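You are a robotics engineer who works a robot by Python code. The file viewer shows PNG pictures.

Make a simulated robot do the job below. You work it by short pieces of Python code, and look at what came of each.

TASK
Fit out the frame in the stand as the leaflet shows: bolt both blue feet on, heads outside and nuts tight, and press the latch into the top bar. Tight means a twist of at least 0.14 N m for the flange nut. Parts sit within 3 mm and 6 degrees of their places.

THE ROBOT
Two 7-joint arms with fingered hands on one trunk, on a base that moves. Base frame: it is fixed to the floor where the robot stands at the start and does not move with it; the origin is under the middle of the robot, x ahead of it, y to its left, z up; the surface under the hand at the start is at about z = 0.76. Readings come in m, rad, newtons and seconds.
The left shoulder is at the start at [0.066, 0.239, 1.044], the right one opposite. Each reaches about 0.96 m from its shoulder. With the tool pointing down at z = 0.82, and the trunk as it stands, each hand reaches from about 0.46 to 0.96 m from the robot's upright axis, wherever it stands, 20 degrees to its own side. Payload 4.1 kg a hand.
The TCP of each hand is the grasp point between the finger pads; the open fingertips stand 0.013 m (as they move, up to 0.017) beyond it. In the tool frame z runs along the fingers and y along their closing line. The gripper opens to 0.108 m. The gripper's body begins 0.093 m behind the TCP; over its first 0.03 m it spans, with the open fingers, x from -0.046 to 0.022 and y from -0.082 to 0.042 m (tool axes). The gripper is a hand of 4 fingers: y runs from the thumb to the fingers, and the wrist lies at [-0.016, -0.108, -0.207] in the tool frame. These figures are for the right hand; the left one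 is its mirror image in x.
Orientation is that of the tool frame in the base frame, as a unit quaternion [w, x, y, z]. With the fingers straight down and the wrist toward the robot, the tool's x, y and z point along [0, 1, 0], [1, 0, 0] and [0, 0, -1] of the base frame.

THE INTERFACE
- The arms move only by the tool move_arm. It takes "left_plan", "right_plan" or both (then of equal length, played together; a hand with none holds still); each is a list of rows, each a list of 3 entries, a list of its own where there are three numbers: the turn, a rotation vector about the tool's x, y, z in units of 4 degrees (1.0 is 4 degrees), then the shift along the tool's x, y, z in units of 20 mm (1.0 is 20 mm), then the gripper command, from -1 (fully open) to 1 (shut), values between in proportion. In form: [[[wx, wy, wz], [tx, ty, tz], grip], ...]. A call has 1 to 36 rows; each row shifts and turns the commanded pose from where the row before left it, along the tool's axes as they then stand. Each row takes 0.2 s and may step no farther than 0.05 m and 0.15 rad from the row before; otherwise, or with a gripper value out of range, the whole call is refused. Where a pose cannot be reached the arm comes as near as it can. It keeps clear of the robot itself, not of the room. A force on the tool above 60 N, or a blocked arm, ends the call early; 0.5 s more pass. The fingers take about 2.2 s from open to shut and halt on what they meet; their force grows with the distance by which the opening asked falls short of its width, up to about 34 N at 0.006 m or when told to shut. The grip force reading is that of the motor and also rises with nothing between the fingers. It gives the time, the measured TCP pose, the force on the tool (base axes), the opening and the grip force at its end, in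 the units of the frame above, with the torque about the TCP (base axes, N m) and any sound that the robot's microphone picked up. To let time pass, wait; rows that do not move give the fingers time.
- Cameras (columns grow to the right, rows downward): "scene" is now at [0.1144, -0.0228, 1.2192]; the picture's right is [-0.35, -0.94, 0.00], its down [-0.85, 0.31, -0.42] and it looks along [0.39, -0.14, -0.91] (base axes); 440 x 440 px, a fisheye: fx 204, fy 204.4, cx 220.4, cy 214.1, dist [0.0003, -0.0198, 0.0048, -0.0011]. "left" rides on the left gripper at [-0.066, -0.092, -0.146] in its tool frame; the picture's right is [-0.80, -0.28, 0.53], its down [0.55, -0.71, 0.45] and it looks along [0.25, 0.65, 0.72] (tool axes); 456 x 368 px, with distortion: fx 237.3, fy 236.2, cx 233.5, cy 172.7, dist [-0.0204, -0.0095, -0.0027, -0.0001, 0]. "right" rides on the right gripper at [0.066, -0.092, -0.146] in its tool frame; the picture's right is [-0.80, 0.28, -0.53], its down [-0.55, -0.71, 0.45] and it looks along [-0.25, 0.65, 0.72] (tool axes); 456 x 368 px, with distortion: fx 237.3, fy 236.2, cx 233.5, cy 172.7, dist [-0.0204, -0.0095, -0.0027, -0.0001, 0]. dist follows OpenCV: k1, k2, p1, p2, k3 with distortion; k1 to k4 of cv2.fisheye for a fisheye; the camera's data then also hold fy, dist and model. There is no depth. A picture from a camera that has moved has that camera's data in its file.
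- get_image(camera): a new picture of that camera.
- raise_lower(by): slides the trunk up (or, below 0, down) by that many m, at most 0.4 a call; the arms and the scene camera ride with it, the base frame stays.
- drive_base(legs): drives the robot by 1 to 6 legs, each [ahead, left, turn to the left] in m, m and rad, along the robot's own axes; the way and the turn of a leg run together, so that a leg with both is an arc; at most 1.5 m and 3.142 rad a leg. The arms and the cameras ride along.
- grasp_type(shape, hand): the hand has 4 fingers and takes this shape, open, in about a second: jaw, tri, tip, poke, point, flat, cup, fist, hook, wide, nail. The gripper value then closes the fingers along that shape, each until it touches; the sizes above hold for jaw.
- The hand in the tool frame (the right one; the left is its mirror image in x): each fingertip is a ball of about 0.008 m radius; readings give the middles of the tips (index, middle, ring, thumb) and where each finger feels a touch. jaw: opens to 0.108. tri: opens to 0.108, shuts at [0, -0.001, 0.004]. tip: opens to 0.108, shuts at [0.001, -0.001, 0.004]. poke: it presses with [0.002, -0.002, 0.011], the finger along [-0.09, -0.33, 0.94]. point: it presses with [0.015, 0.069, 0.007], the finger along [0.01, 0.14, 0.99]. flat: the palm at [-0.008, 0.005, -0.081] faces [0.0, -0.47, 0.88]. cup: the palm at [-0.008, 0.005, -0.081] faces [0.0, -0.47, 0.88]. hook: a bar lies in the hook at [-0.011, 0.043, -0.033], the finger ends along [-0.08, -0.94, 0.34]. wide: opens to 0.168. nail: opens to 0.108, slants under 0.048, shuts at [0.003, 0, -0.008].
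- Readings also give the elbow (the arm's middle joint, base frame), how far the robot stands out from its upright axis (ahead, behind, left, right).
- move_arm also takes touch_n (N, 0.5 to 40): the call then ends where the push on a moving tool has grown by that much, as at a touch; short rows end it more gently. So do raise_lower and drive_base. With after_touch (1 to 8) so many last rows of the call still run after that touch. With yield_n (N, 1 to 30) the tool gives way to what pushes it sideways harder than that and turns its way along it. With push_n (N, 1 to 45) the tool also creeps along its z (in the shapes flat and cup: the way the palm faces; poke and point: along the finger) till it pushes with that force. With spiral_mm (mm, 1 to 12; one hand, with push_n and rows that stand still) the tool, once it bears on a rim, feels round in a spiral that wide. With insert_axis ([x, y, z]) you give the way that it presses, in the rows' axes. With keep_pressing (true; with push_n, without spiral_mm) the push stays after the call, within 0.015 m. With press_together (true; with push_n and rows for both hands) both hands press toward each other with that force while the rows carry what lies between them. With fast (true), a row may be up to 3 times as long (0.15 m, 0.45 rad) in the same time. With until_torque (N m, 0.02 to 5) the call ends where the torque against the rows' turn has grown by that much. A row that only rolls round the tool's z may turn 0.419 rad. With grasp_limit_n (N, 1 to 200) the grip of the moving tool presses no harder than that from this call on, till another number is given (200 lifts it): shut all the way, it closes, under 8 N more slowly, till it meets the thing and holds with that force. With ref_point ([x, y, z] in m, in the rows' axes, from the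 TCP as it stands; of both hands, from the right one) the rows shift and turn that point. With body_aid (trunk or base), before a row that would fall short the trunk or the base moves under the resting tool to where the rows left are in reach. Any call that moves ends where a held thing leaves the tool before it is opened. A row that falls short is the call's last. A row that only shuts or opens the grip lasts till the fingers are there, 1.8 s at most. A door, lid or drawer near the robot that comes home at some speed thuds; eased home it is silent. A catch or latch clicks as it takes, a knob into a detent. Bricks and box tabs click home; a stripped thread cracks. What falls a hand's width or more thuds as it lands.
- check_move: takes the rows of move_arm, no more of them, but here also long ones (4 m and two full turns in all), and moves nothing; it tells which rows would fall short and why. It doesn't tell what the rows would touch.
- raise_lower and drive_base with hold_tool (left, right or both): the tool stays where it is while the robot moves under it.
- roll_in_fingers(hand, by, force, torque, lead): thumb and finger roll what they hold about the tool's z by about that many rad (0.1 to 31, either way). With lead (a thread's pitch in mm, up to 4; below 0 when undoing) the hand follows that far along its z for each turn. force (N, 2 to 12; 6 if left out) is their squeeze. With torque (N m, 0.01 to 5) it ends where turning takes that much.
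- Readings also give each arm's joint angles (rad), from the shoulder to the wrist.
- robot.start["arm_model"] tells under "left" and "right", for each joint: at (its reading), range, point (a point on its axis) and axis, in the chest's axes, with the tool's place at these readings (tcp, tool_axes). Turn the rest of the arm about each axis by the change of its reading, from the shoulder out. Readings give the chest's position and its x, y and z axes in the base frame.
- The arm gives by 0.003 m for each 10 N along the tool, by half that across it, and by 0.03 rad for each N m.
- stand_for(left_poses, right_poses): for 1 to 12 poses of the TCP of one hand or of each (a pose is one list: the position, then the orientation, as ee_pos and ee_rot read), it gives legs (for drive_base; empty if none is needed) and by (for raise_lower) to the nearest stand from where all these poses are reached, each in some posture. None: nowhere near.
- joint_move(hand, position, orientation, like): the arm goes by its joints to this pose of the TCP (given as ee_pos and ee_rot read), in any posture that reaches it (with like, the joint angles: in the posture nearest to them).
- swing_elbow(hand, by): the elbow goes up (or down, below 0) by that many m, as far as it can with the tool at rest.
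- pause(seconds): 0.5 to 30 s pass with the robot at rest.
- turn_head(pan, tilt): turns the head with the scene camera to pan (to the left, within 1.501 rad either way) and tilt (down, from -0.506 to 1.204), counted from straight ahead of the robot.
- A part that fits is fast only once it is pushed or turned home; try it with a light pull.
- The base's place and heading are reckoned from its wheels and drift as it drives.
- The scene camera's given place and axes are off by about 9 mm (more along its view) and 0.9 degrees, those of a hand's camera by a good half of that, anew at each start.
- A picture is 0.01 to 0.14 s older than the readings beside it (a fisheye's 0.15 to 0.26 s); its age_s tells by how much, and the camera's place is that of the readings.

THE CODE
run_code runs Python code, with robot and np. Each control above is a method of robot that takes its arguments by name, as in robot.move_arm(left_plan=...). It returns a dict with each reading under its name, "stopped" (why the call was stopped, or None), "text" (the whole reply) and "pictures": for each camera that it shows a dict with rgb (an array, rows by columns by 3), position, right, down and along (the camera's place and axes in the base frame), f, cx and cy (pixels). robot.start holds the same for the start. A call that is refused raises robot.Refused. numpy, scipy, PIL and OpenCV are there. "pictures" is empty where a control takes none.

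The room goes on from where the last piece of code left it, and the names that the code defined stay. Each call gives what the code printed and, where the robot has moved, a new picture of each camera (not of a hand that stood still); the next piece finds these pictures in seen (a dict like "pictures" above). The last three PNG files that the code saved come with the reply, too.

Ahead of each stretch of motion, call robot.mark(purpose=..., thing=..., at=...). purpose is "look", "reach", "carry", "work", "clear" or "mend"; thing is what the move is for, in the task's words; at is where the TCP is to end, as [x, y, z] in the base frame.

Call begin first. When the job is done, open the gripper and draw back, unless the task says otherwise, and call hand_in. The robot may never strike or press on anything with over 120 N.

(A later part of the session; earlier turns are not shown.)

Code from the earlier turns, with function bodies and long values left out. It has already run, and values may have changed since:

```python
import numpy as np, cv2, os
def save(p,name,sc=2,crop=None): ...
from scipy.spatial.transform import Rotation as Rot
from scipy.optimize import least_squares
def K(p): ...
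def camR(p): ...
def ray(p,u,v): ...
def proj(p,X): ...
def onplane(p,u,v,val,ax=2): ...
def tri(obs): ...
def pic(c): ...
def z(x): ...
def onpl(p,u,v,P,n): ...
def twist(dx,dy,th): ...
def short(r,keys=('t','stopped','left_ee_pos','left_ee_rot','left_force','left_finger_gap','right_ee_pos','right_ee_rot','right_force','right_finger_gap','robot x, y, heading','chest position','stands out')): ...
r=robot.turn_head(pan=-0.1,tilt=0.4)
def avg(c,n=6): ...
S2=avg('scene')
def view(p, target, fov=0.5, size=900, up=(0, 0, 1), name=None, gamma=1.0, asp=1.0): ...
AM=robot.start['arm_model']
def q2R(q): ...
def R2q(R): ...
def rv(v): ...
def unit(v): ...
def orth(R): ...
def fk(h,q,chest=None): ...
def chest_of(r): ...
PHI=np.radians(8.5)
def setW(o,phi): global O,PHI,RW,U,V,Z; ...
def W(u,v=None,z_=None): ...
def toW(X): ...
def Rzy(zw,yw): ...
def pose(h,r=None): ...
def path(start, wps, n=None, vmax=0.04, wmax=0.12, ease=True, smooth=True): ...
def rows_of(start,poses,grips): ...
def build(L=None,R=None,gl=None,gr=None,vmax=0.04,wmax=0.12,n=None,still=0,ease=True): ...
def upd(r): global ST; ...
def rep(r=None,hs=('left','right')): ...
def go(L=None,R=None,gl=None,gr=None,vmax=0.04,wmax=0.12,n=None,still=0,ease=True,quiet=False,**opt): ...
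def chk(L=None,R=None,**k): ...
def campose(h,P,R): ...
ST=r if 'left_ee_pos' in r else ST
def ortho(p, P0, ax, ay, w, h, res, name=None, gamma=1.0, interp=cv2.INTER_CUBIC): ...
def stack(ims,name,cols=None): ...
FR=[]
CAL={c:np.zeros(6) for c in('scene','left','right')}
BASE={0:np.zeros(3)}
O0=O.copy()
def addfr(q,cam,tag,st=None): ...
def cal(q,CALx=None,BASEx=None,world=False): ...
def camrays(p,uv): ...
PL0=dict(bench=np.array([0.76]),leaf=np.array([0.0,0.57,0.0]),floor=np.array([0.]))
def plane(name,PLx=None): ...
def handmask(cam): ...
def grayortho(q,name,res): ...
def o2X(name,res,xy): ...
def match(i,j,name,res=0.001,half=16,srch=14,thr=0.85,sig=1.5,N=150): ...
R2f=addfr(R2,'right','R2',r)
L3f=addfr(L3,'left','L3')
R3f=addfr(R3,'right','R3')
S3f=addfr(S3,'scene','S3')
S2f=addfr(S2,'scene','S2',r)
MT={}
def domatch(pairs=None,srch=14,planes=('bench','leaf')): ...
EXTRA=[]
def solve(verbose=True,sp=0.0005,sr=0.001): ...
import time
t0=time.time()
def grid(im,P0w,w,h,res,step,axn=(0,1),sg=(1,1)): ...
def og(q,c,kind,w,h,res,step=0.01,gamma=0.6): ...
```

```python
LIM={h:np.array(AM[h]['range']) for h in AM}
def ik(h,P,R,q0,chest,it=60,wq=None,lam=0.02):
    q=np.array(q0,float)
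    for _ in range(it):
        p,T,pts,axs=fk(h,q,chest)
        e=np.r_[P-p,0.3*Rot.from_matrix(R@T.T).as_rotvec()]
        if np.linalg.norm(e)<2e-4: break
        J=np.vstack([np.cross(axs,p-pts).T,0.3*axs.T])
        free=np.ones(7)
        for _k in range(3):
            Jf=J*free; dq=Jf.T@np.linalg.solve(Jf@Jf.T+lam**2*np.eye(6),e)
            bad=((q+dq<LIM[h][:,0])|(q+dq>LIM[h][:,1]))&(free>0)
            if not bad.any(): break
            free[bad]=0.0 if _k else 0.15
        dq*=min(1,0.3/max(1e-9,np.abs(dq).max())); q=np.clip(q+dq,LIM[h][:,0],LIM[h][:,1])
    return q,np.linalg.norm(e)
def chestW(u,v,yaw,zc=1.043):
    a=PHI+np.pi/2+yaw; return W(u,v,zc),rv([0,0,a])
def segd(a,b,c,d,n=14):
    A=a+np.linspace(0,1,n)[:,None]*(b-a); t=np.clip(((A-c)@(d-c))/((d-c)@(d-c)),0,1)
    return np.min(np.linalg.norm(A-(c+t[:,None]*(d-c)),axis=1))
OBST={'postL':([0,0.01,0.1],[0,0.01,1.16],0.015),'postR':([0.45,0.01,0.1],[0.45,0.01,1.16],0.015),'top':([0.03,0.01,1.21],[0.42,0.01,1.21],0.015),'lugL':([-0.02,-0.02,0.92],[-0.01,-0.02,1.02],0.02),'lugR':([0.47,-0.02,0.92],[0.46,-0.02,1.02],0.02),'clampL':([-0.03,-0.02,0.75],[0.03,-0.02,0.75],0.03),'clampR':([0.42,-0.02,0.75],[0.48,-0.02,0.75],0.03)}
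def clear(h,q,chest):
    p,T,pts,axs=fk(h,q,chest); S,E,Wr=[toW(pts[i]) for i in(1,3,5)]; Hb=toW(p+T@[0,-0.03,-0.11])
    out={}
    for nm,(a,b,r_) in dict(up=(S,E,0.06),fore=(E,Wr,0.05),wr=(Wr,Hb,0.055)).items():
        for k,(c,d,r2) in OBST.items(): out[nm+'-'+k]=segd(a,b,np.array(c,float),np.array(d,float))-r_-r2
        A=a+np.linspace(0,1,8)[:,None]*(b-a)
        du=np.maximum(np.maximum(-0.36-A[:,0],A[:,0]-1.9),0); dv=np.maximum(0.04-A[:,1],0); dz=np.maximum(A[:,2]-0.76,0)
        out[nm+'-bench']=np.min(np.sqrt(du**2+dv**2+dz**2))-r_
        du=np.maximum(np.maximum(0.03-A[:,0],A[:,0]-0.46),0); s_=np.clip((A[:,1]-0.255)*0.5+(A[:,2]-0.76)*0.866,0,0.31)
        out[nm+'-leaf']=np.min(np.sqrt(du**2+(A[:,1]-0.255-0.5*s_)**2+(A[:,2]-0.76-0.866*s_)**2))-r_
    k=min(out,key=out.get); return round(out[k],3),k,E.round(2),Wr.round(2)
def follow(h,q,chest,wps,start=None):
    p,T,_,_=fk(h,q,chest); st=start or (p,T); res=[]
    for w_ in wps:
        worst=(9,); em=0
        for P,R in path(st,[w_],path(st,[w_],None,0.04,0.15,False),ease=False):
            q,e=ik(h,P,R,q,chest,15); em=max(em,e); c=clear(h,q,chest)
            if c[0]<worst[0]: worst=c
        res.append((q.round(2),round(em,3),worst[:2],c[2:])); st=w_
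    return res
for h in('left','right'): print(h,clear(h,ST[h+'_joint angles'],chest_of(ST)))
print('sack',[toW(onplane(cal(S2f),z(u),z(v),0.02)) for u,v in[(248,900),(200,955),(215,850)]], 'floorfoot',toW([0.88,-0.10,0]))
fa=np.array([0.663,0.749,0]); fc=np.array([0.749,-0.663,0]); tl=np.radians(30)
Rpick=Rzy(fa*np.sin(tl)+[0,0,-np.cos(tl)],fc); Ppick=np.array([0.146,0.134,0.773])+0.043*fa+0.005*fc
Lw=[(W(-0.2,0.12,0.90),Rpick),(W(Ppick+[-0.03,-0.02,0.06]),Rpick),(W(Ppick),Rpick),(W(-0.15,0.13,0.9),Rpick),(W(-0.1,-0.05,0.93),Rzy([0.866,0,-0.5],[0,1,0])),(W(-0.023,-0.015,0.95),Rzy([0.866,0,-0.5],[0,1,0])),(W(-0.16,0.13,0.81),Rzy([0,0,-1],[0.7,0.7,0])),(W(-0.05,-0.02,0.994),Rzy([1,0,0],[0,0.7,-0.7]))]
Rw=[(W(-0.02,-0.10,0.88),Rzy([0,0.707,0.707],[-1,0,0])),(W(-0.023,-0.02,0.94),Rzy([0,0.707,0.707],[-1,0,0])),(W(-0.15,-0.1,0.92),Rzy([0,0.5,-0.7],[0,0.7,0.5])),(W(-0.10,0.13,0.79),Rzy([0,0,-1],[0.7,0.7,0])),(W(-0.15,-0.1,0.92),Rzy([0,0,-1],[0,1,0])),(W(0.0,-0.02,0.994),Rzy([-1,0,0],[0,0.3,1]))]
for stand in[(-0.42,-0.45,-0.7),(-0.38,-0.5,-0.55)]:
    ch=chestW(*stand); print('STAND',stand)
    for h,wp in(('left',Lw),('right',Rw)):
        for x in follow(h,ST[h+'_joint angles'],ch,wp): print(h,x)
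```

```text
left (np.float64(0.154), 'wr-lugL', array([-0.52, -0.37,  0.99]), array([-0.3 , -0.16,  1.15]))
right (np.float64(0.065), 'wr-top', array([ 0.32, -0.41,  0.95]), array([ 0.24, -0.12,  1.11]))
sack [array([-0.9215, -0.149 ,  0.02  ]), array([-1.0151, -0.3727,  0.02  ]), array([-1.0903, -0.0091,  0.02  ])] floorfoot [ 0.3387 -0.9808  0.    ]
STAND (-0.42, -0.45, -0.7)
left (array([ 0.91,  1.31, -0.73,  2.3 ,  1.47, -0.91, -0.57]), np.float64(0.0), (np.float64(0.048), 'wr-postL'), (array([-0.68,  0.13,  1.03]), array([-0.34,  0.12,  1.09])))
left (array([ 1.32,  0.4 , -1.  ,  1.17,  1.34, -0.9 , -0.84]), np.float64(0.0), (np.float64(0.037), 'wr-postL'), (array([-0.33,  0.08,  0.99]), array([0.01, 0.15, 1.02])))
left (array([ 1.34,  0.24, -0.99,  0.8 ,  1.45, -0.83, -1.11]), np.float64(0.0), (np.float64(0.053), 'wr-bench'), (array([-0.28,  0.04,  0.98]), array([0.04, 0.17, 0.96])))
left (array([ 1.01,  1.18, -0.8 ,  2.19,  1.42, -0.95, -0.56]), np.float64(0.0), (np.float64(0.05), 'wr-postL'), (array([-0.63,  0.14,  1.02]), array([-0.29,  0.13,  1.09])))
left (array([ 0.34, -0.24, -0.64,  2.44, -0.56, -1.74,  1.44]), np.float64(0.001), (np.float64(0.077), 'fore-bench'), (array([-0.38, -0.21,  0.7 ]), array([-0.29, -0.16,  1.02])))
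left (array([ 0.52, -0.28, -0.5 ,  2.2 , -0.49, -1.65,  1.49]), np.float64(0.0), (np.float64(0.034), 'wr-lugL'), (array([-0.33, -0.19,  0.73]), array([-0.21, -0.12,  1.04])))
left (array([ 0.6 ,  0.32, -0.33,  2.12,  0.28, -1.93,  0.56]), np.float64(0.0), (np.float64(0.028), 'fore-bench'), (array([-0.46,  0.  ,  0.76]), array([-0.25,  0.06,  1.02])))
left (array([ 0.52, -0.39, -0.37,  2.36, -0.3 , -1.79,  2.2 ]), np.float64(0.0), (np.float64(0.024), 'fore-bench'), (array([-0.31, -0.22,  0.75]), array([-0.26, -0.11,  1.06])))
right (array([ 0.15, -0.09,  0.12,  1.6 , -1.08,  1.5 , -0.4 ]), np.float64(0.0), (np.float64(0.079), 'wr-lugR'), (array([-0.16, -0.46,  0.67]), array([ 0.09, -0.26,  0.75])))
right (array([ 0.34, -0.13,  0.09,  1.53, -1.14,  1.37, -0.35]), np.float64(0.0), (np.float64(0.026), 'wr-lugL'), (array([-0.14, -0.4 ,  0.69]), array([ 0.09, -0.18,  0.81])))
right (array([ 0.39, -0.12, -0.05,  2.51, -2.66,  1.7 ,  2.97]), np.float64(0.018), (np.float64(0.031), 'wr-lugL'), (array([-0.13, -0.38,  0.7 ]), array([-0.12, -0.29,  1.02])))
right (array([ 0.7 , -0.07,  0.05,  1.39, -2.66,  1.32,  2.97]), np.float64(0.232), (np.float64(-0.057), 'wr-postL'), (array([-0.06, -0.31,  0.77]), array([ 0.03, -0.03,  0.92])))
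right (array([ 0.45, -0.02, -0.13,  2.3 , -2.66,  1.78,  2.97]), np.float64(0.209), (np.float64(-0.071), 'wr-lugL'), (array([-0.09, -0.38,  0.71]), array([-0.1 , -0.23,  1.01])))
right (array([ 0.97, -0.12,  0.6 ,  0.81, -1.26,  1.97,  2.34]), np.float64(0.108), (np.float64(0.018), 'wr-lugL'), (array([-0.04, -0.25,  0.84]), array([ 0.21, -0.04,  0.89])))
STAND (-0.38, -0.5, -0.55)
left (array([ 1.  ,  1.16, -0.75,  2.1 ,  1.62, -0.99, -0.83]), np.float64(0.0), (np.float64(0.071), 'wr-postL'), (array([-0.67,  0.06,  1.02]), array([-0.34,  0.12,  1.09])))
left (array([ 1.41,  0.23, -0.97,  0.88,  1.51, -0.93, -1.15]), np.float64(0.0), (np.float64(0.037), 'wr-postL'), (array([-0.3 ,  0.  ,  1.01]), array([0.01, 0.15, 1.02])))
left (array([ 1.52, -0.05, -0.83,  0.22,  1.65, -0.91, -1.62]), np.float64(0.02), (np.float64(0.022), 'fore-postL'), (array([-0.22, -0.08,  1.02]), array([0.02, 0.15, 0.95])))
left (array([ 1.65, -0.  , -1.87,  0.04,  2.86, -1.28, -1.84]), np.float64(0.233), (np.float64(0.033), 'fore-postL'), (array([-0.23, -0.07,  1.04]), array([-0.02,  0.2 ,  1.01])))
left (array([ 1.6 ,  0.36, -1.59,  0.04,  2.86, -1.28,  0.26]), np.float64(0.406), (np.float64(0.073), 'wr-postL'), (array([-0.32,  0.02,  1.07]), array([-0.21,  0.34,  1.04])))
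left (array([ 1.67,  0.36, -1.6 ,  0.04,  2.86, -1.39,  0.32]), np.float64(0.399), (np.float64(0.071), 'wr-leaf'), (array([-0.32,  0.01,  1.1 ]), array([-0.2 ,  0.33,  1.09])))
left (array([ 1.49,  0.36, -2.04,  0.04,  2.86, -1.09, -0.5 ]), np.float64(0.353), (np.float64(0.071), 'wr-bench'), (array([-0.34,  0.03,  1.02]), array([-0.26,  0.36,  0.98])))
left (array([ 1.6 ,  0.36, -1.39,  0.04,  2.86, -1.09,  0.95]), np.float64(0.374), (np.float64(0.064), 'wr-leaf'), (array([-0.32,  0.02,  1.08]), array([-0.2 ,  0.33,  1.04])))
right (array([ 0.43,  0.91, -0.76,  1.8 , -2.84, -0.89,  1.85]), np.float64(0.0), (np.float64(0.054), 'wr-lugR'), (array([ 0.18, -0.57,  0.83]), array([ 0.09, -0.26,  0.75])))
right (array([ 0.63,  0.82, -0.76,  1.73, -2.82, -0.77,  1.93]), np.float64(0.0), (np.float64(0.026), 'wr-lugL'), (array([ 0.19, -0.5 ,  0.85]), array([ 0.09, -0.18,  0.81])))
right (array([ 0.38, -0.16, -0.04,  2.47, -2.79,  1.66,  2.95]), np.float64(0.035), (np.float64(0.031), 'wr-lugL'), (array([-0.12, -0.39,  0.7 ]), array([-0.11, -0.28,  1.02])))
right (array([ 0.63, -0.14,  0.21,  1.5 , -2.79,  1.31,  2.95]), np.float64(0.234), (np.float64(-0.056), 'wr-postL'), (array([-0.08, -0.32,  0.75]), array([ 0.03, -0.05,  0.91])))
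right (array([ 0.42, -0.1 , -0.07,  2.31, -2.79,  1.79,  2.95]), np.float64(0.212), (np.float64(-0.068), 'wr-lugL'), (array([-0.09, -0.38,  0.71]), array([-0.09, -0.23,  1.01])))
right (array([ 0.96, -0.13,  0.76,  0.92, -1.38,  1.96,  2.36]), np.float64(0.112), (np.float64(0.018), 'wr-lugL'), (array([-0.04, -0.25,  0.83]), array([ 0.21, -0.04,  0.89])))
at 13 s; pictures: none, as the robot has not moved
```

```python
rng=np.random.default_rng(0)
def sols(h,P,R,chest,n=14):
    out=[]
    for k in range(n):
        q0=np.array([rng.uniform(0,1.5),rng.uniform(0.1,1.3),rng.uniform(-1.3,0.5),rng.uniform(1,2.2),rng.uniform(-1.5,2),rng.uniform(-1.5,-0.4),rng.uniform(-1.5,1.5)])
        q,e=ik(h,P,R,q0,chest,40)
        if e<1e-3:
            mg=np.min(np.minimum(q-LIM[h][:,0],LIM[h][:,1]-q)); c=clear(h,q,chest)
            out.append((min(mg,0.4)+min(c[0],0.05)*8+min(q[1],0.3)*0.3-0.5*(q[5]>0),round(mg,2),c[0],c[1],q.round(2),c[2]))
    out.sort(key=lambda x:-x[0]); return out
tl=np.radians(25)
Rpick=Rzy(fa*np.sin(tl)+[0,0,-np.cos(tl)],fc)
Rplace=Rzy([np.cos(tl),0,-np.sin(tl)],[0,1,0]); R2hold=Rzy([0,0.8,0.6],[1,0,0])
tests=[('left','pick',Ppick+[0,0,0.005],Rpick),('left','preplace',[-0.027,-0.06,0.95],Rplace),('left','place',[-0.027,-0.015,0.95],Rplace),('left','boltpick',[-0.17,0.13,0.81],Rzy([0,0,-1],[0.8,0.6,0])),('left','prebolt',[-0.09,-0.02,0.994],Rzy([1,0,0],[0,1,0])),('left','prebolt2',[-0.09,-0.02,0.994],Rzy([1,0,0],[0,0.5,-0.86])),
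('right','ready',[-0.02,-0.15,0.87],Rzy([-0.45,0.8,0.4],[0.85,0.53,0])),('right','hold',[-0.023,-0.02,0.94],R2hold),('right','nutpick',[-0.10,0.13,0.79],Rzy([0,0,-1],[0.7,0.7,0])),('right','nutA',[0.0,-0.02,0.994],Rzy([-1,0,0],[0,0.3,1])),('right','nutB',[0.0,-0.02,0.994],Rzy([-1,0,0],[0,0.7,-0.7]))]
for stand in[(-0.42,-0.44,-0.7,1.043),(-0.42,-0.44,-0.7,1.2),(-0.40,-0.56,-0.45,1.043)]:
    ch=chestW(*stand); print('STAND',stand)
    for h,nm,P,R in tests:
        s=sols(h,W(P),R,ch,10); print(' ',h,nm,[str(x) for x in s[0][1:]] if s else None)
```

```text
STAND (-0.42, -0.44, -0.7, 1.043)
  left pick ['0.62', '0.063', 'wr-bench', '[ 1.45  0.22 -1.18  0.67  1.76 -0.83 -1.17]', '[-0.26  0.04  1.01]']
  left preplace ['0.25', '0.059', 'wr-lugL', '[ 0.53 -0.1  -0.78  2.27 -0.52 -1.71  1.83]', '[-0.37 -0.13  0.72]']
  left place ['0.24', '0.041', 'wr-lugL', '[ 0.49 -0.16 -0.61  2.24 -0.46 -1.61  1.67]', '[-0.36 -0.15  0.72]']
  left boltpick ['0.28', '0.105', 'wr-bench', '[ 0.75  0.87 -0.73  2.24  0.71 -1.55  0.98]', '[-0.58  0.12  0.89]']
  left prebolt ['0.09', '0.092', 'fore-bench', '[ 0.41  0.22 -0.79  2.43 -0.57 -1.32  2.26]', '[-0.48 -0.07  0.7 ]']
  left prebolt2 None
  right ready ['0.21', '0.16', 'wr-clampL', '[-0.23  0.34 -0.44  2.31  0.21 -0.06  1.85]', '[-0.15 -0.66  0.68]']
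  right hold ['0.43', '0.03', 'wr-lugL', '[ 0.73  0.54 -1.31  1.84 -1.25 -1.52 -2.57]', '[ 0.09 -0.42  0.8 ]']
  right nutpick ['0.4', '0.011', 'fore-lugL', '[ 1.37  0.28 -1.34  1.65  0.73 -1.61  1.71]', '[ 0.05 -0.23  0.98]']
  right nutA ['0.36', '0.047', 'wr-postL', '[ 0.82  0.17  0.17  1.21  2.42 -1.65 -0.57]', '[ 0.03 -0.32  0.81]']
  right nutB ['0.69', '0.047', 'wr-lugL', '[ 1.    0.81 -0.5   1.67  2.14 -1.32  1.41]', '[ 0.17 -0.43  0.95]']
STAND (-0.42, -0.44, -0.7, 1.2)
  left pick None
  left preplace ['0.41', '0.059', 'wr-lugL', '[ 0.38  0.24 -1.06  2.1  -0.59 -1.39  2.32]', '[-0.49 -0.07  0.86]']
  left place ['0.42', '0.042', 'wr-lugL', '[ 0.47  0.37 -1.05  2.09 -0.49 -1.36  2.42]', '[-0.51 -0.02  0.88]']
  left boltpick ['0.5', '0.105', 'wr-bench', '[ 0.38  0.53 -0.6   2.01  0.32 -1.41  0.63]', '[-0.58  0.01  0.9 ]']
  left prebolt ['0.37', '0.114', 'wr-lugL', '[-0.09  0.06 -0.67  2.14 -0.79 -0.62  2.25]', '[-0.57 -0.24  0.82]']
  left prebolt2 ['0.11', '0.115', 'wr-lugL', '[ 1.58  0.84 -2.21  2.41 -0.22 -1.21 -1.6 ]', '[-0.45  0.15  1.26]']
  right ready ['0.83', '0.16', 'wr-clampL', '[ 0.49  0.89 -1.5   1.63 -1.77 -1.18 -1.81]', '[ 0.12 -0.58  0.98]']
  right hold ['0.43', '0.03', 'wr-lugL', '[ 0.62  0.44 -1.44  1.42 -1.4  -1.58 -2.21]', '[ 0.05 -0.43  0.92]']
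  right nutpick ['0.41', '0.052', 'fore-lugL', '[ 0.84  0.   -1.05  1.33  0.11 -1.51  1.33]', '[-0.06 -0.27  0.95]']
  right nutA ['0.1', '0.047', 'wr-postL', '[ 0.85  0.25 -0.14  0.7   2.58 -1.9  -1.03]', '[ 0.05 -0.32  0.98]']
  right nutB ['0.77', '0.047', 'wr-lugL', '[ 0.85  0.76 -0.66  1.58  2.09 -1.22  1.14]', '[ 0.16 -0.45  1.05]']
STAND (-0.4, -0.56, -0.45, 1.043)
  left pick None
  left preplace ['0.44', '0.059', 'wr-lugL', '[ 0.74  0.1  -0.76  2.08 -0.11 -1.46  1.99]', '[-0.45 -0.15  0.77]']
  left place ['0.49', '0.042', 'wr-lugL', '[ 0.83  0.27 -0.79  2.02  0.01 -1.36  2.12]', '[-0.48 -0.1   0.81]']
  left boltpick ['0.63', '0.105', 'wr-bench', '[ 0.96  0.6  -0.74  1.72  0.8  -1.37  0.56]', '[-0.57 -0.03  0.9 ]']
  left prebolt ['0.38', '0.114', 'wr-lugL', '[ 1.5   0.86 -1.82  2.14 -0.43 -1.19 -2.59]', '[-0.58  0.01  1.09]']
  left prebolt2 ['0.36', '0.115', 'wr-lugL', '[ 2.03  0.93 -2.18  2.15 -0.02 -0.5  -1.6 ]', '[-0.58 -0.04  1.26]']
  right ready ['0.49', '0.16', 'wr-clampL', '[ 0.53  1.08 -1.32  2.02 -1.36 -1.15 -2.2 ]', '[ 0.2  -0.59  0.88]']
  right hold ['0.36', '0.03', 'wr-lugL', '[ 0.51  0.4  -0.85  1.65 -1.42 -1.26 -2.65]', '[ 0.04 -0.45  0.74]']
  right nutpick ['0.43', '0.026', 'fore-lugL', '[ 1.3   0.31 -1.2   1.34  0.66 -1.58  1.58]', '[ 0.01 -0.25  0.96]']
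  right nutA ['0.36', '0.047', 'wr-postL', '[ 0.87  0.29  0.29  1.04  2.36 -1.64 -0.68]', '[ 0.05 -0.34  0.84]']
  right nutB ['0.45', '0.047', 'wr-lugL', '[ 0.87  0.64 -0.1   1.58  1.79 -1.56  1.54]', '[ 0.14 -0.4   0.89]']
at 13 s; pictures: none, as the robot has not moved
```

```python
def robotW(r=None):
    x,y,h=(r or ST)['robot x, y, heading']; p=toW([x,y,0]); return np.array([p[0],p[1],h-PHI-np.pi/2])
def carry(Pw,R,frm,to):
    # pose given for the robot at 'frm' -> same arm pose with the robot at 'to'
    B=rv([0,0,to[2]-frm[2]]); return W(to[0],to[1],0)+B@(Pw-W(frm[0],frm[1],0)),B@R
def legto(to,frm=None):
    frm=robotW() if frm is None else frm; a=frm[2]+np.pi/2; d=np.array(to[:2])-frm[:2]
    return twist(d@[np.cos(a),np.sin(a)],d@[-np.sin(a),np.cos(a)],to[2]-frm[2])
def sweep(to,frm=None,qs=None):
    frm=robotW() if frm is None else frm; l=legto(to,frm); a=frm[2]+np.pi/2; zc=ST['chest position'][2]
    for s in np.linspace(0,1,7):
        th=l[2]*s; Vm=np.eye(2) if abs(th)<1e-6 else np.array([[np.sin(th)/th,-(1-np.cos(th))/th],[(1-np.cos(th))/th,np.sin(th)/th]])
        d=Vm@np.array(l[:2])*s; p=frm[:2]+d[0]*np.array([np.cos(a),np.sin(a)])+d[1]*np.array([-np.sin(a),np.cos(a)])
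        ch=chestW(p[0],p[1],frm[2]+th,zc); o=[]
        for h in('left','right'):
            q=(qs or {}).get(h,ST[h+'_joint angles']); o+=[toW(fk(h,q,ch)[0]).round(2),float(clear(h,q,ch)[0]),clear(h,q,ch)[1]]
        print(p.round(2),round(frm[2]+th,2),*o)
B0=np.array([-0.41,-0.43,-0.7]); now=robotW(); print(now)
Rready=Rzy([-0.45,0.8,0.25],[0.85,0.53,0])
Lt=carry(W(-0.17,0.13,0.92),Rpick,B0,now); Rt=carry(W(-0.01,-0.15,0.88),Rready,B0,now)
print(toW(Lt[0]),toW(Rt[0]))
Rmid=(W(0.2,-0.12,0.97),Rzy([-0.4,0.5,-0.7],[0.1,0.85,0.5]))
chk(L=Lt,R=[Rmid,Rt])
ch=chest_of(ST); a=follow('left',ST['left_joint angles'],ch,[Lt]); b=follow('right',ST['right_joint angles'],ch,[Rmid,Rt]); print(a,b,sep='\n')
sweep(B0,qs={'left':a[-1][0],'right':b[-1][0]})
```

```text
[-0.1348 -0.8011  0.0489]
[-0.3402 -0.2275  0.92  ] [-0.0324 -0.3237  0.88  ]
19 rows: every row is in reach
[(array([ 1.  ,  1.22, -0.71,  2.25,  1.55, -1.04, -0.51]), np.float64(0.0), (np.float64(0.177), 'wr-lugL'), (array([-0.7 , -0.52,  1.03]), array([-0.45, -0.3 ,  1.11])))]
[(array([ 0.32,  1.02, -0.01,  2.16,  0.71, -0.92,  0.95]), np.float64(0.0), (np.float64(0.081), 'wr-top'), (array([ 0.41, -0.57,  0.87]), array([ 0.29, -0.32,  1.06]))), (array([-0.28,  0.22, -0.25,  2.5 ,  0.72, -0.45,  1.3 ]), np.float64(0.0), (np.float64(0.229), 'wr-top'), (array([ 0.18, -0.8 ,  0.68]), array([ 0.12, -0.49,  0.81])))]
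[-0.13 -0.8 ] 0.05 [-0.34 -0.23  0.92] 0.357 wr-bench [-0.03 -0.33  0.88] 0.298 wr-clampL
[-0.2  -0.76] -0.08 [-0.33 -0.16  0.92] 0.306 wr-bench [-0.04 -0.3   0.88] 0.28 wr-clampL
[-0.26 -0.7 ] -0.2 [-0.31 -0.1   0.92] 0.262 wr-bench [-0.04 -0.27  0.88] 0.26 wr-clampL
[-0.31 -0.64] -0.33 [-0.29 -0.04  0.92] 0.23 wr-bench [-0.04 -0.24  0.88] 0.24 wr-clampL
[-0.35 -0.58] -0.45 [-0.25  0.02  0.92] 0.211 wr-bench [-0.03 -0.21  0.88] 0.219 wr-clampL
[-0.38 -0.5 ] -0.58 [-0.21  0.08  0.92] 0.19 wr-lugL [-0.02 -0.18  0.88] 0.198 wr-clampL
[-0.41 -0.43] -0.7 [-0.17  0.12  0.92] 0.173 wr-lugL [-0.01 -0.15  0.88] 0.177 wr-clampL
at 13 s; pictures: scene
```

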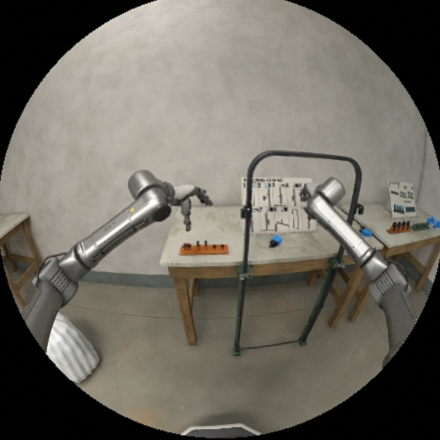

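```python
def snap(tag,cams=('left','right','scene'),n=5):
    out={}
    for c in cams: out[c]=addfr(avg(c,n),c,c[0].upper()+tag)
    return out
Rmid=(W(0.12,-0.03,0.96),Rzy([-0.8,0.3,-0.5],[0.1,0.92,0.39]))
Lmid=path(pose('left'),[Lt],2,ease=False)[0]
chk(L=Lmid,R=Rmid)
robot.mark(purpose="reach", thing="first blue foot (hands to travel pose, lug seen on the way)", at=Lt[0].tolist())
go(L=Lmid,R=Rmid)
F4=snap('4',('left','right'))
stack([view(cal(F4['right']),W(-0.01,-0.02,1.0),0.45,750,gamma=0.6)['rgb'],view(cal(F4['left']),W(-0.02,-0.02,1.0),0.4,750,gamma=0.6)['rgb']],'a.png')
```

```text
11 rows: every row is in reach
t 16.2 stopped: None
  left W [-0.2547 -0.1238  0.9589] z [ 0.136  0.332 -0.933] y [0.859 0.431 0.278] F [ 1.  -0.   0.7] T [-0.03  0.03  0.01] gap 0.1076 gf 0.0 q [1.112, 0.927, -0.744, 1.988, 1.255, -1.004, 0.04]
  right W [ 0.1194 -0.0296  0.9613] z [-0.804  0.306 -0.51 ] y [0.099 0.915 0.392] F [ 0.4 -0.3  0.2] T [-0.02 -0.01  0.01] gap 0.1078 gf 0.1 q [0.572, 0.841, -0.103, 1.787, 1.196, -0.761, 0.749]
  * left joints allow a turn about the tool's z of [3.142, -2.618]
  * right joints allow a turn about the tool's z of [2.967, -1.92]
at 16 s; pictures: scene, right, left, a.png
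```

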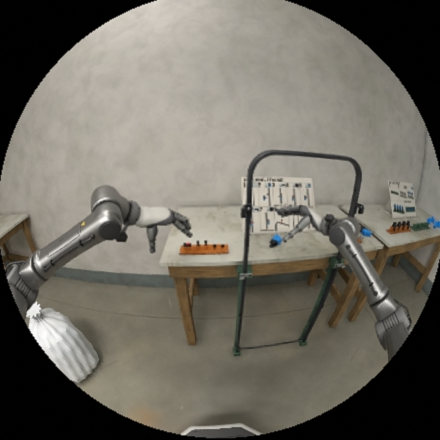

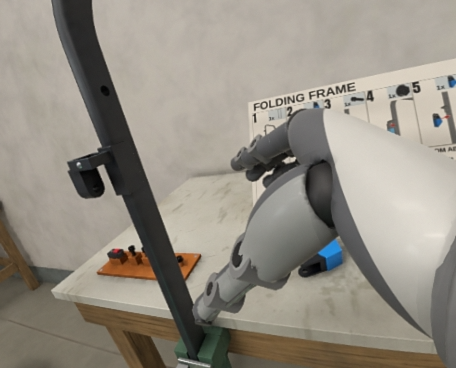

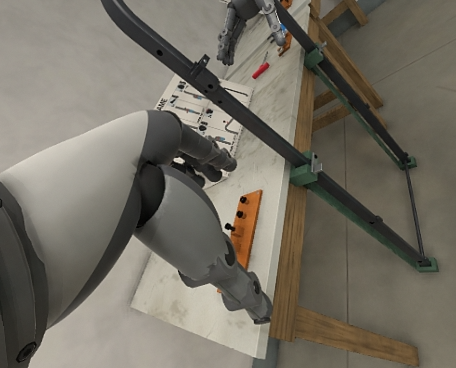

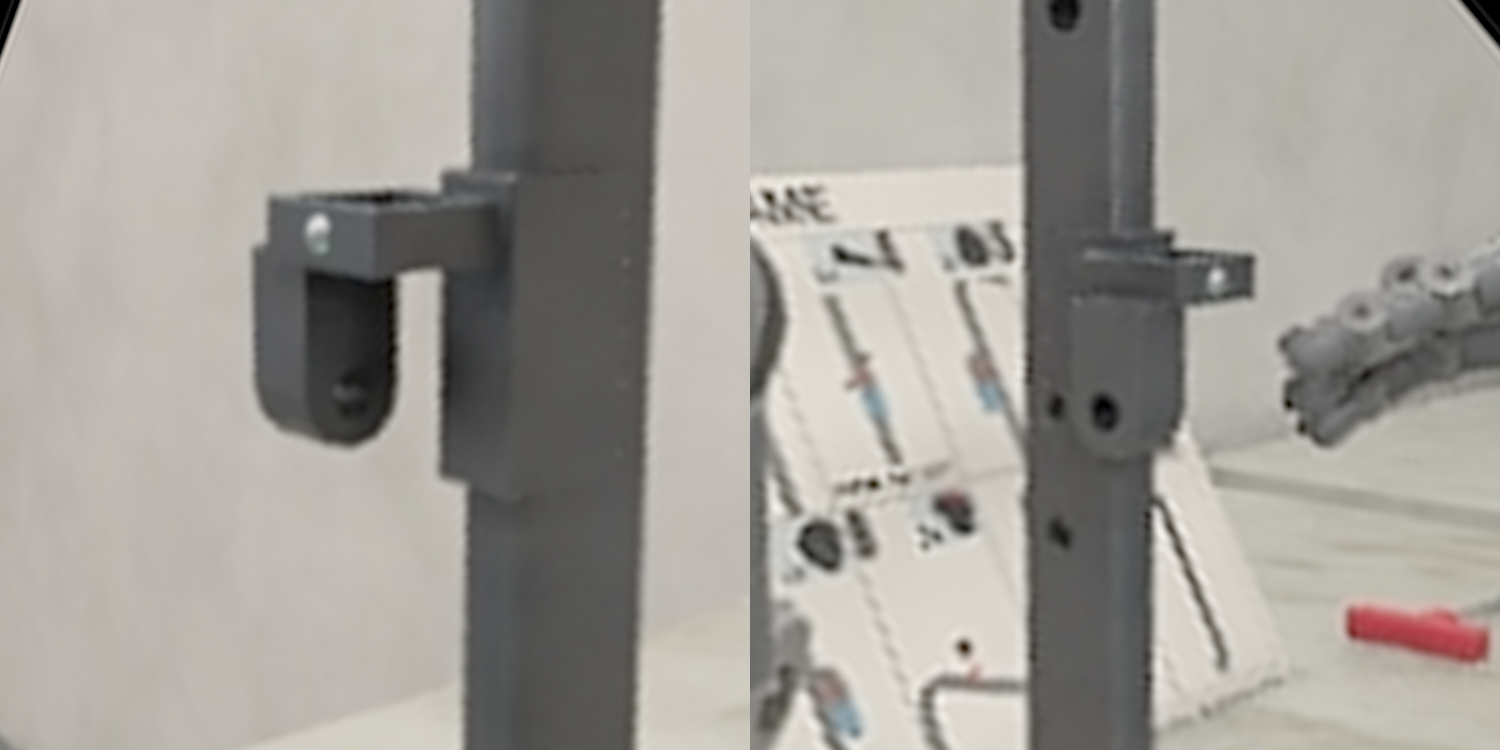

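```python
def blob(q,u,v,rad=3.0,sign=1,it=4,chan=None):
    g=q['rgb'].astype(float); g=g.mean(2) if chan is None else g@np.array(chan,float); g=g*sign
    H,Wd=g.shape; yy,xx=np.mgrid[:H,:Wd]
    for _ in range(it):
        d=np.hypot(xx-u,yy-v); inn=d<=rad+0.5; ring=(d>rad)&(d<=rad+1.5)
        bg=np.median(g[ring]); pk=g[inn].max(); w=np.clip(g-(bg+0.3*(pk-bg)),0,None)*inn
        u,v=(w*xx).sum()/w.sum(),(w*yy).sum()/w.sum()
    return u,v
def idx(tag): return [k for k,q in enumerate(FR) if q['tag']==tag][-1]
def F(tag): return FR[idx(tag)]
def vp(vw,x,y,q):   # pixel in a virtual view -> pixel of frame q
    return proj(cal(q),vw['position']+ray(vw,x,y))
vR=view(cal(F('R4')),W(-0.01,-0.02,1.0),0.45,750); vL=view(cal(F('L4')),W(-0.02,-0.02,1.0),0.4,750)
riv=[(idx('R4'),*blob(F('R4'),*vp(vR,318,233,F('R4')),2.5)),(idx('L4'),*blob(F('L4'),*vp(vL,468,277,F('L4')),1.5)),(idx('L3'),*blob(F('L3'),1046/3-.33,253/3-.33,2.5)),(idx('S3'),*blob(F('S3'),*proj(cal(F('S3')),W(-0.0085,-0.04,1.024)),1.5))]
print(riv); X,e=tri([(cal(FR[i]),u,v) for i,u,v in riv]); print('rivet',toW(X),e)
EXTRA.append(riv)
new=[idx('L4'),idx('R4')]
domatch([(i,j) for i in new for j in range(i)],srch=8); solve()
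X,e=tri([(cal(FR[i]),u,v) for i,u,v in riv]); print('rivet',toW(X),e)
stack([og(F(t),[-0.17,0.13,0.765],'top',0.26,0.12,0.0004,0.02,gamma=0.8) for t in('L3','L4','R4','R2')],'a.png',2)
```

```text
[(7, np.float64(78.02082434476769), np.float64(163.40182301764577)), (6, np.float64(204.1435790931118), np.float64(60.347871235721705)), (1, np.float64(347.24464272864645), np.float64(83.72536518673095)), (3, np.float64(247.91918700176467), np.float64(208.87080873851394))]
rivet [-0.0074 -0.0334  1.0226] [array([0.7, 2.8]), array([-1.4, -0.4]), array([1.2, 0.1]), array([ 0. , -0.4])]
scene [  6.6836  10.6428  -1.4687 -12.9272   0.3039   5.4798] sd [1.8 1.8 1.9 1.7 1.9 1.3]
left [-1.4564 -1.0996 -6.5704 -0.5536  1.352  -4.6836] sd [1.1 1.1 1.3 1.3 1.4 1.1]
right [ 5.1717  1.8828 -3.8302 -0.7028  3.4171 -5.7962] sd [0.8 1.  1.  1.2 1.3 1. ]
{'bench': array([0.7583]), 'leaf': array([-0.0113,  0.5243, -0.0037]), 'floor': array([0.])} [1.2 1.5 2.1 2.7] {0: array([0., 0., 0.])}
L3-R2 b n51 0.07; L3-R2 l n55 0.09; R3-R2 b n38 0.11; R3-R2 l n56 0.05; R3-L3 b n31 0.17; R3-L3 l n86 0.05; S3-R2 l n19 0.13; S3-L3 l n23 0.13; S3-R3 l n24 0.12; S2-R2 l n21 0.11; S2-L3 l n18 0.13; S2-R3 l n22 0.11; S3-R2 b n14 0.22; S3-L3 b n20 0.26; S3-R3 b n4 0.78; S2-R2 b n10 0.13; S2-L3 b n20 0.28; S2-R3 b n3 0.30; L4-R2 b n30 0.11; L4-R2 l n18 0.09; L4-L3 b n51 0.12; L4-L3 l n15 0.11; L4-R3 b n12 0.13; L4-R3 l n9 0.08; L4-S3 b n22 0.25; L4-S2 b n21 0.21; R4-R2 b n7 0.20; R4-R2 l n9 0.06; R4-L3 b n4 0.18; R4-L3 l n10 0.07; R4-R3 l n7 0.07; R4-S2 b n3 0.12; R4-L4 b n4 0.11; R4-L4 l n5 0.07; x0 [0.32 0.22 0.3  0.14]
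frame errors (mm,mrad) {'R2': (np.float64(0.2), np.float64(0.4)), 'L3': (np.float64(0.9), np.float64(0.8)), 'R3': (np.float64(0.5), np.float64(0.6)), 'S3': (np.float64(0.3), np.float64(1.0)), 'L2': (np.float64(0.0), np.float64(0.0)), 'S2': (np.float64(0.2), np.float64(1.0)), 'L4': (np.float64(1.0), np.float64(0.8)), 'R4': (np.float64(0.4), np.float64(0.9))}
rivet [-0.0061 -0.0355  1.0224] [array([-0.1,  0.9]), array([-1. , -0.3]), array([0.4, 0.9]), array([ 0.2, -0.1])]
at 16 s; pictures: a.png
```

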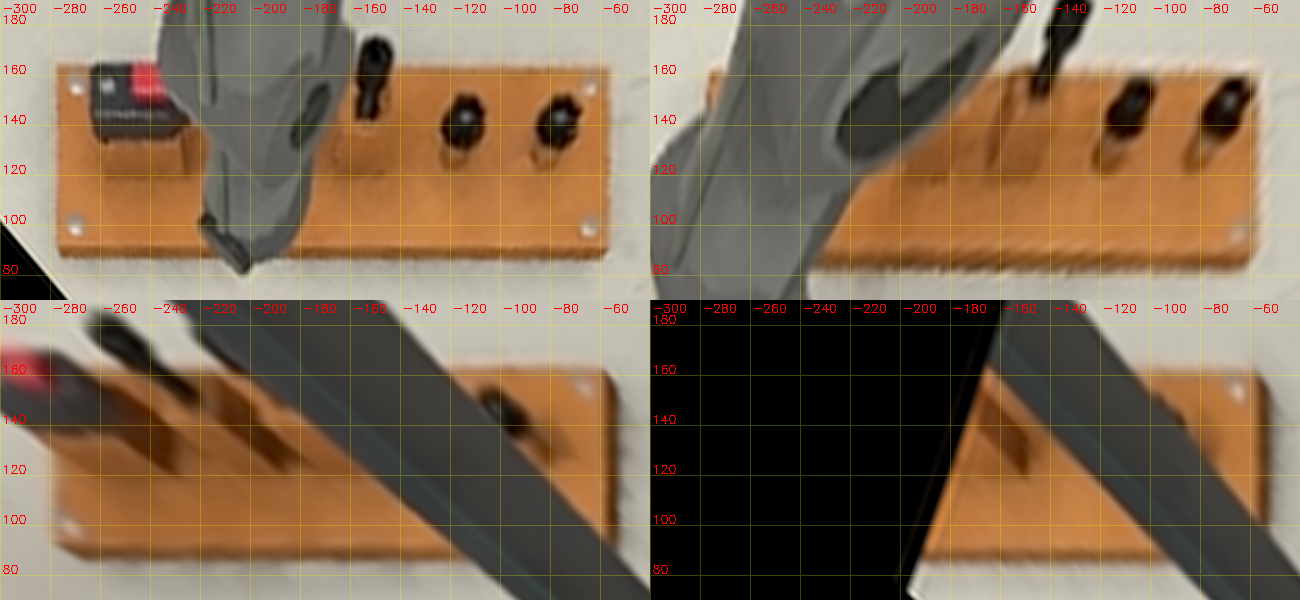

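```python
_cal=cal
def cal(q,CALx=None,BASEx=None,world=False,fine=False):
    o=_cal(q,CALx,BASEx,world)
    if fine and 'e' in q:
        R=camR(o); P=o['position']+R@q['e'][:3]; R=R@rv(q['e'][3:]); o.update(position=P,right=R[:,0],down=R[:,1],along=R[:,2])
    return o
FINE=True
def og(q,c,kind,w,h,res,step=0.01,gamma=0.6,gain=1.0):
    c=np.array(c,float); ax,ay,axn,sg={'top':(U,V,(0,1),(1,1)),'front':(U,Z,(0,2),(1,1)),'left':(-V,Z,(1,2),(-1,1)),'right':(V,Z,(1,2),(1,1))}[kind]
    return grid(gain*ortho(cal(q,world=True,fine=FINE),W(c),ax,ay,w,h,res,gamma=gamma,interp=cv2.INTER_LANCZOS4),c,w,h,res,step,axn,sg)
stack([og(F(t),[-0.005,-0.035,1.01],'front',0.07,0.06,0.00014,0.005,gain=1.6) for t in('L3','L4','R4')]+[og(F(t),[uu,-0.015,1.005],'left',0.07,0.06,0.00014,0.005,gain=1.6) for t,uu in(('L3',-0.029),('L4',-0.029),('R4',-0.016))],'a.png',3)
```

```text
at 16 s; pictures: a.png
```

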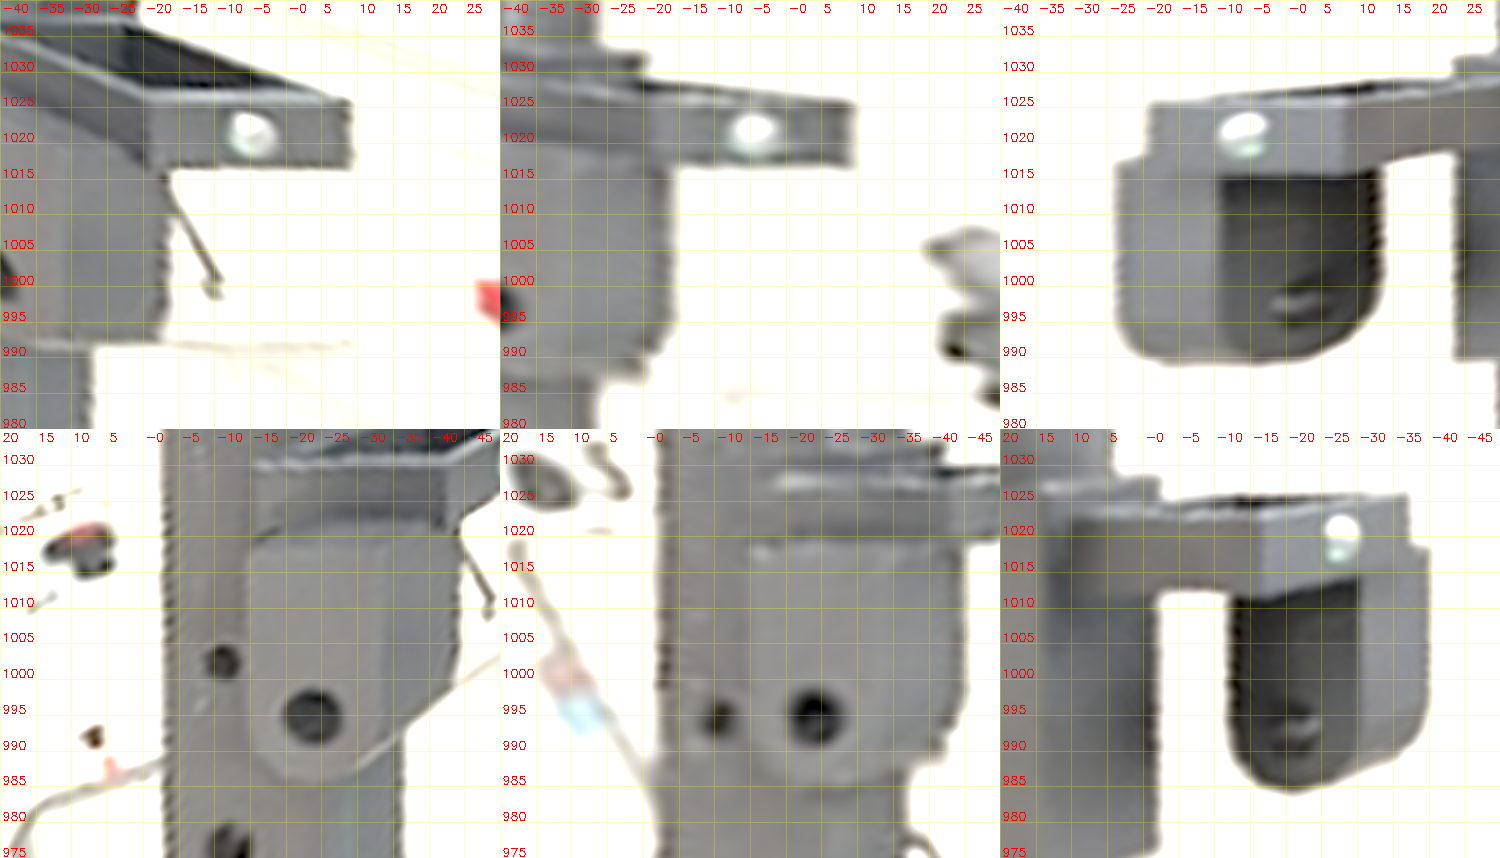

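```python
Rt=carry(W(0.01,-0.13,0.87),Rready,B0,now)
chk(L=Lt,R=Rt)
go(L=Lt,R=Rt)
F5=snap('5',('left','right'))
sweep(B0)
```

```text
10 rows: every row is in reach
t 19.2 stopped: None
  left W [-0.3404 -0.2278  0.9196] z [-0.011  0.417 -0.909] y [ 1.     0.024 -0.001] F [ 0.4  0.1 -0.6] T [-0.01 -0.02  0.01] gap 0.1076 gf 0.0 q [0.997, 1.211, -0.689, 2.244, 1.557, -1.065, -0.513]
  right W [-0.031  -0.2953  0.8718] z [-0.919  0.293  0.263] y [ 0.3    0.954 -0.014] F [0.6 0.8 0.5] T [-0.01 -0.02 -0.01] gap 0.1078 gf 0.1 q [-0.211, 0.227, -0.222, 2.431, 0.747, -0.442, 1.304]
  * left joints allow a turn about the tool's z of [3.316, -1.92]
  * right joints allow a turn about the tool's z of [1.571, -6.283]
[-0.13 -0.8 ] 0.05 [-0.34 -0.23  0.92] 0.357 wr-bench [-0.03 -0.3   0.87] 0.269 wr-clampL
[-0.2  -0.76] -0.08 [-0.33 -0.16  0.92] 0.306 wr-bench [-0.03 -0.27  0.87] 0.252 wr-clampL
[-0.26 -0.7 ] -0.2 [-0.31 -0.1   0.92] 0.262 wr-bench [-0.03 -0.24  0.87] 0.233 wr-clampL
[-0.31 -0.64] -0.33 [-0.29 -0.04  0.92] 0.23 wr-bench [-0.02 -0.21  0.87] 0.214 wr-clampL
[-0.35 -0.58] -0.45 [-0.25  0.02  0.92] 0.212 wr-bench [-0.01 -0.19  0.87] 0.195 wr-clampL
[-0.38 -0.5 ] -0.58 [-0.21  0.08  0.92] 0.19 wr-lugL [-0.   -0.16  0.87] 0.176 wr-clampL
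[-0.41 -0.43] -0.7 [-0.17  0.13  0.92] 0.173 wr-lugL [ 0.01 -0.14  0.87] 0.157 wr-clampL
at 19 s; pictures: scene, right, left
```

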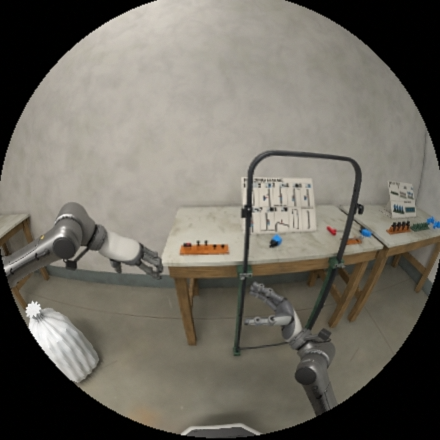

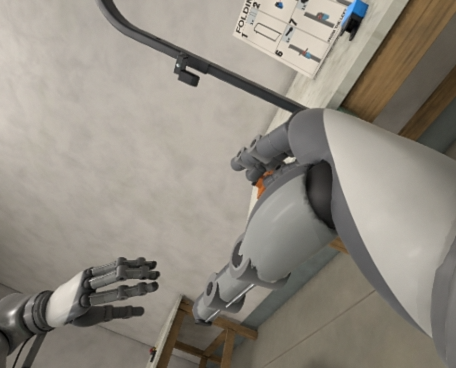

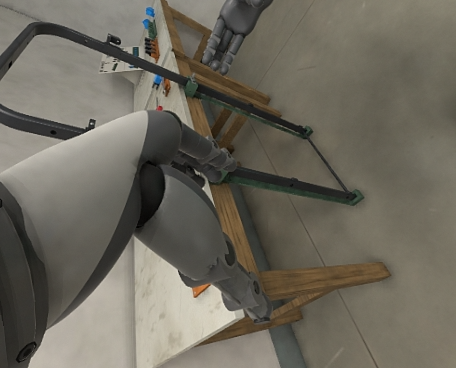

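```python
robot.mark(purpose="reach", thing="first blue foot", at=W(-0.17,0.13,0.92).tolist())
r=upd(robot.grasp_type(shape='tri',hand='left')); print(r['left_fingertips'])
qa=avg('right',3)
view(cal(dict(qa,cam='right')),pose('left')[0]+[0,0,0.03],0.7,900,name='a.png',gamma=0.7)
r=upd(robot.drive_base(legs=[legto(B0)])); rep(); print(robotW())
r=upd(robot.turn_head(pan=0.0,tilt=0.55))
STAND=1; BASE[1]=np.zeros(3)
F6=snap('6')
save(F6['scene'],'b.png',2.5)
```

```text
[[-0.0101, 0.0611, 0.0045], [0.0097, 0.0622, 0.0038], [0.0273, -0.0078, -0.0551], [0.0074, -0.0613, 0.0021]]
t 23.5 stopped: None
  left W [-0.1784  0.1261  0.9203] z [ 0.279  0.318 -0.906] y [ 0.748 -0.663 -0.002] F [-0.5  0.2 -0.3] T [-0.   -0.03 -0.02] gap 0.1053 gf 0.0 q [0.993, 1.213, -0.689, 2.246, 1.552, -1.059, -0.515]
  right W [ 0.0027 -0.1354  0.8718] z [-0.475  0.84   0.262] y [ 0.869  0.495 -0.015] F [1.3 0.6 0.5] T [0.03 0.02 0.01] gap 0.1078 gf 0.1 q [-0.211, 0.229, -0.222, 2.433, 0.749, -0.442, 1.304]
[-0.422  -0.4299 -0.7001]
at 25 s; pictures: scene, right, left, a.png, b.png
```

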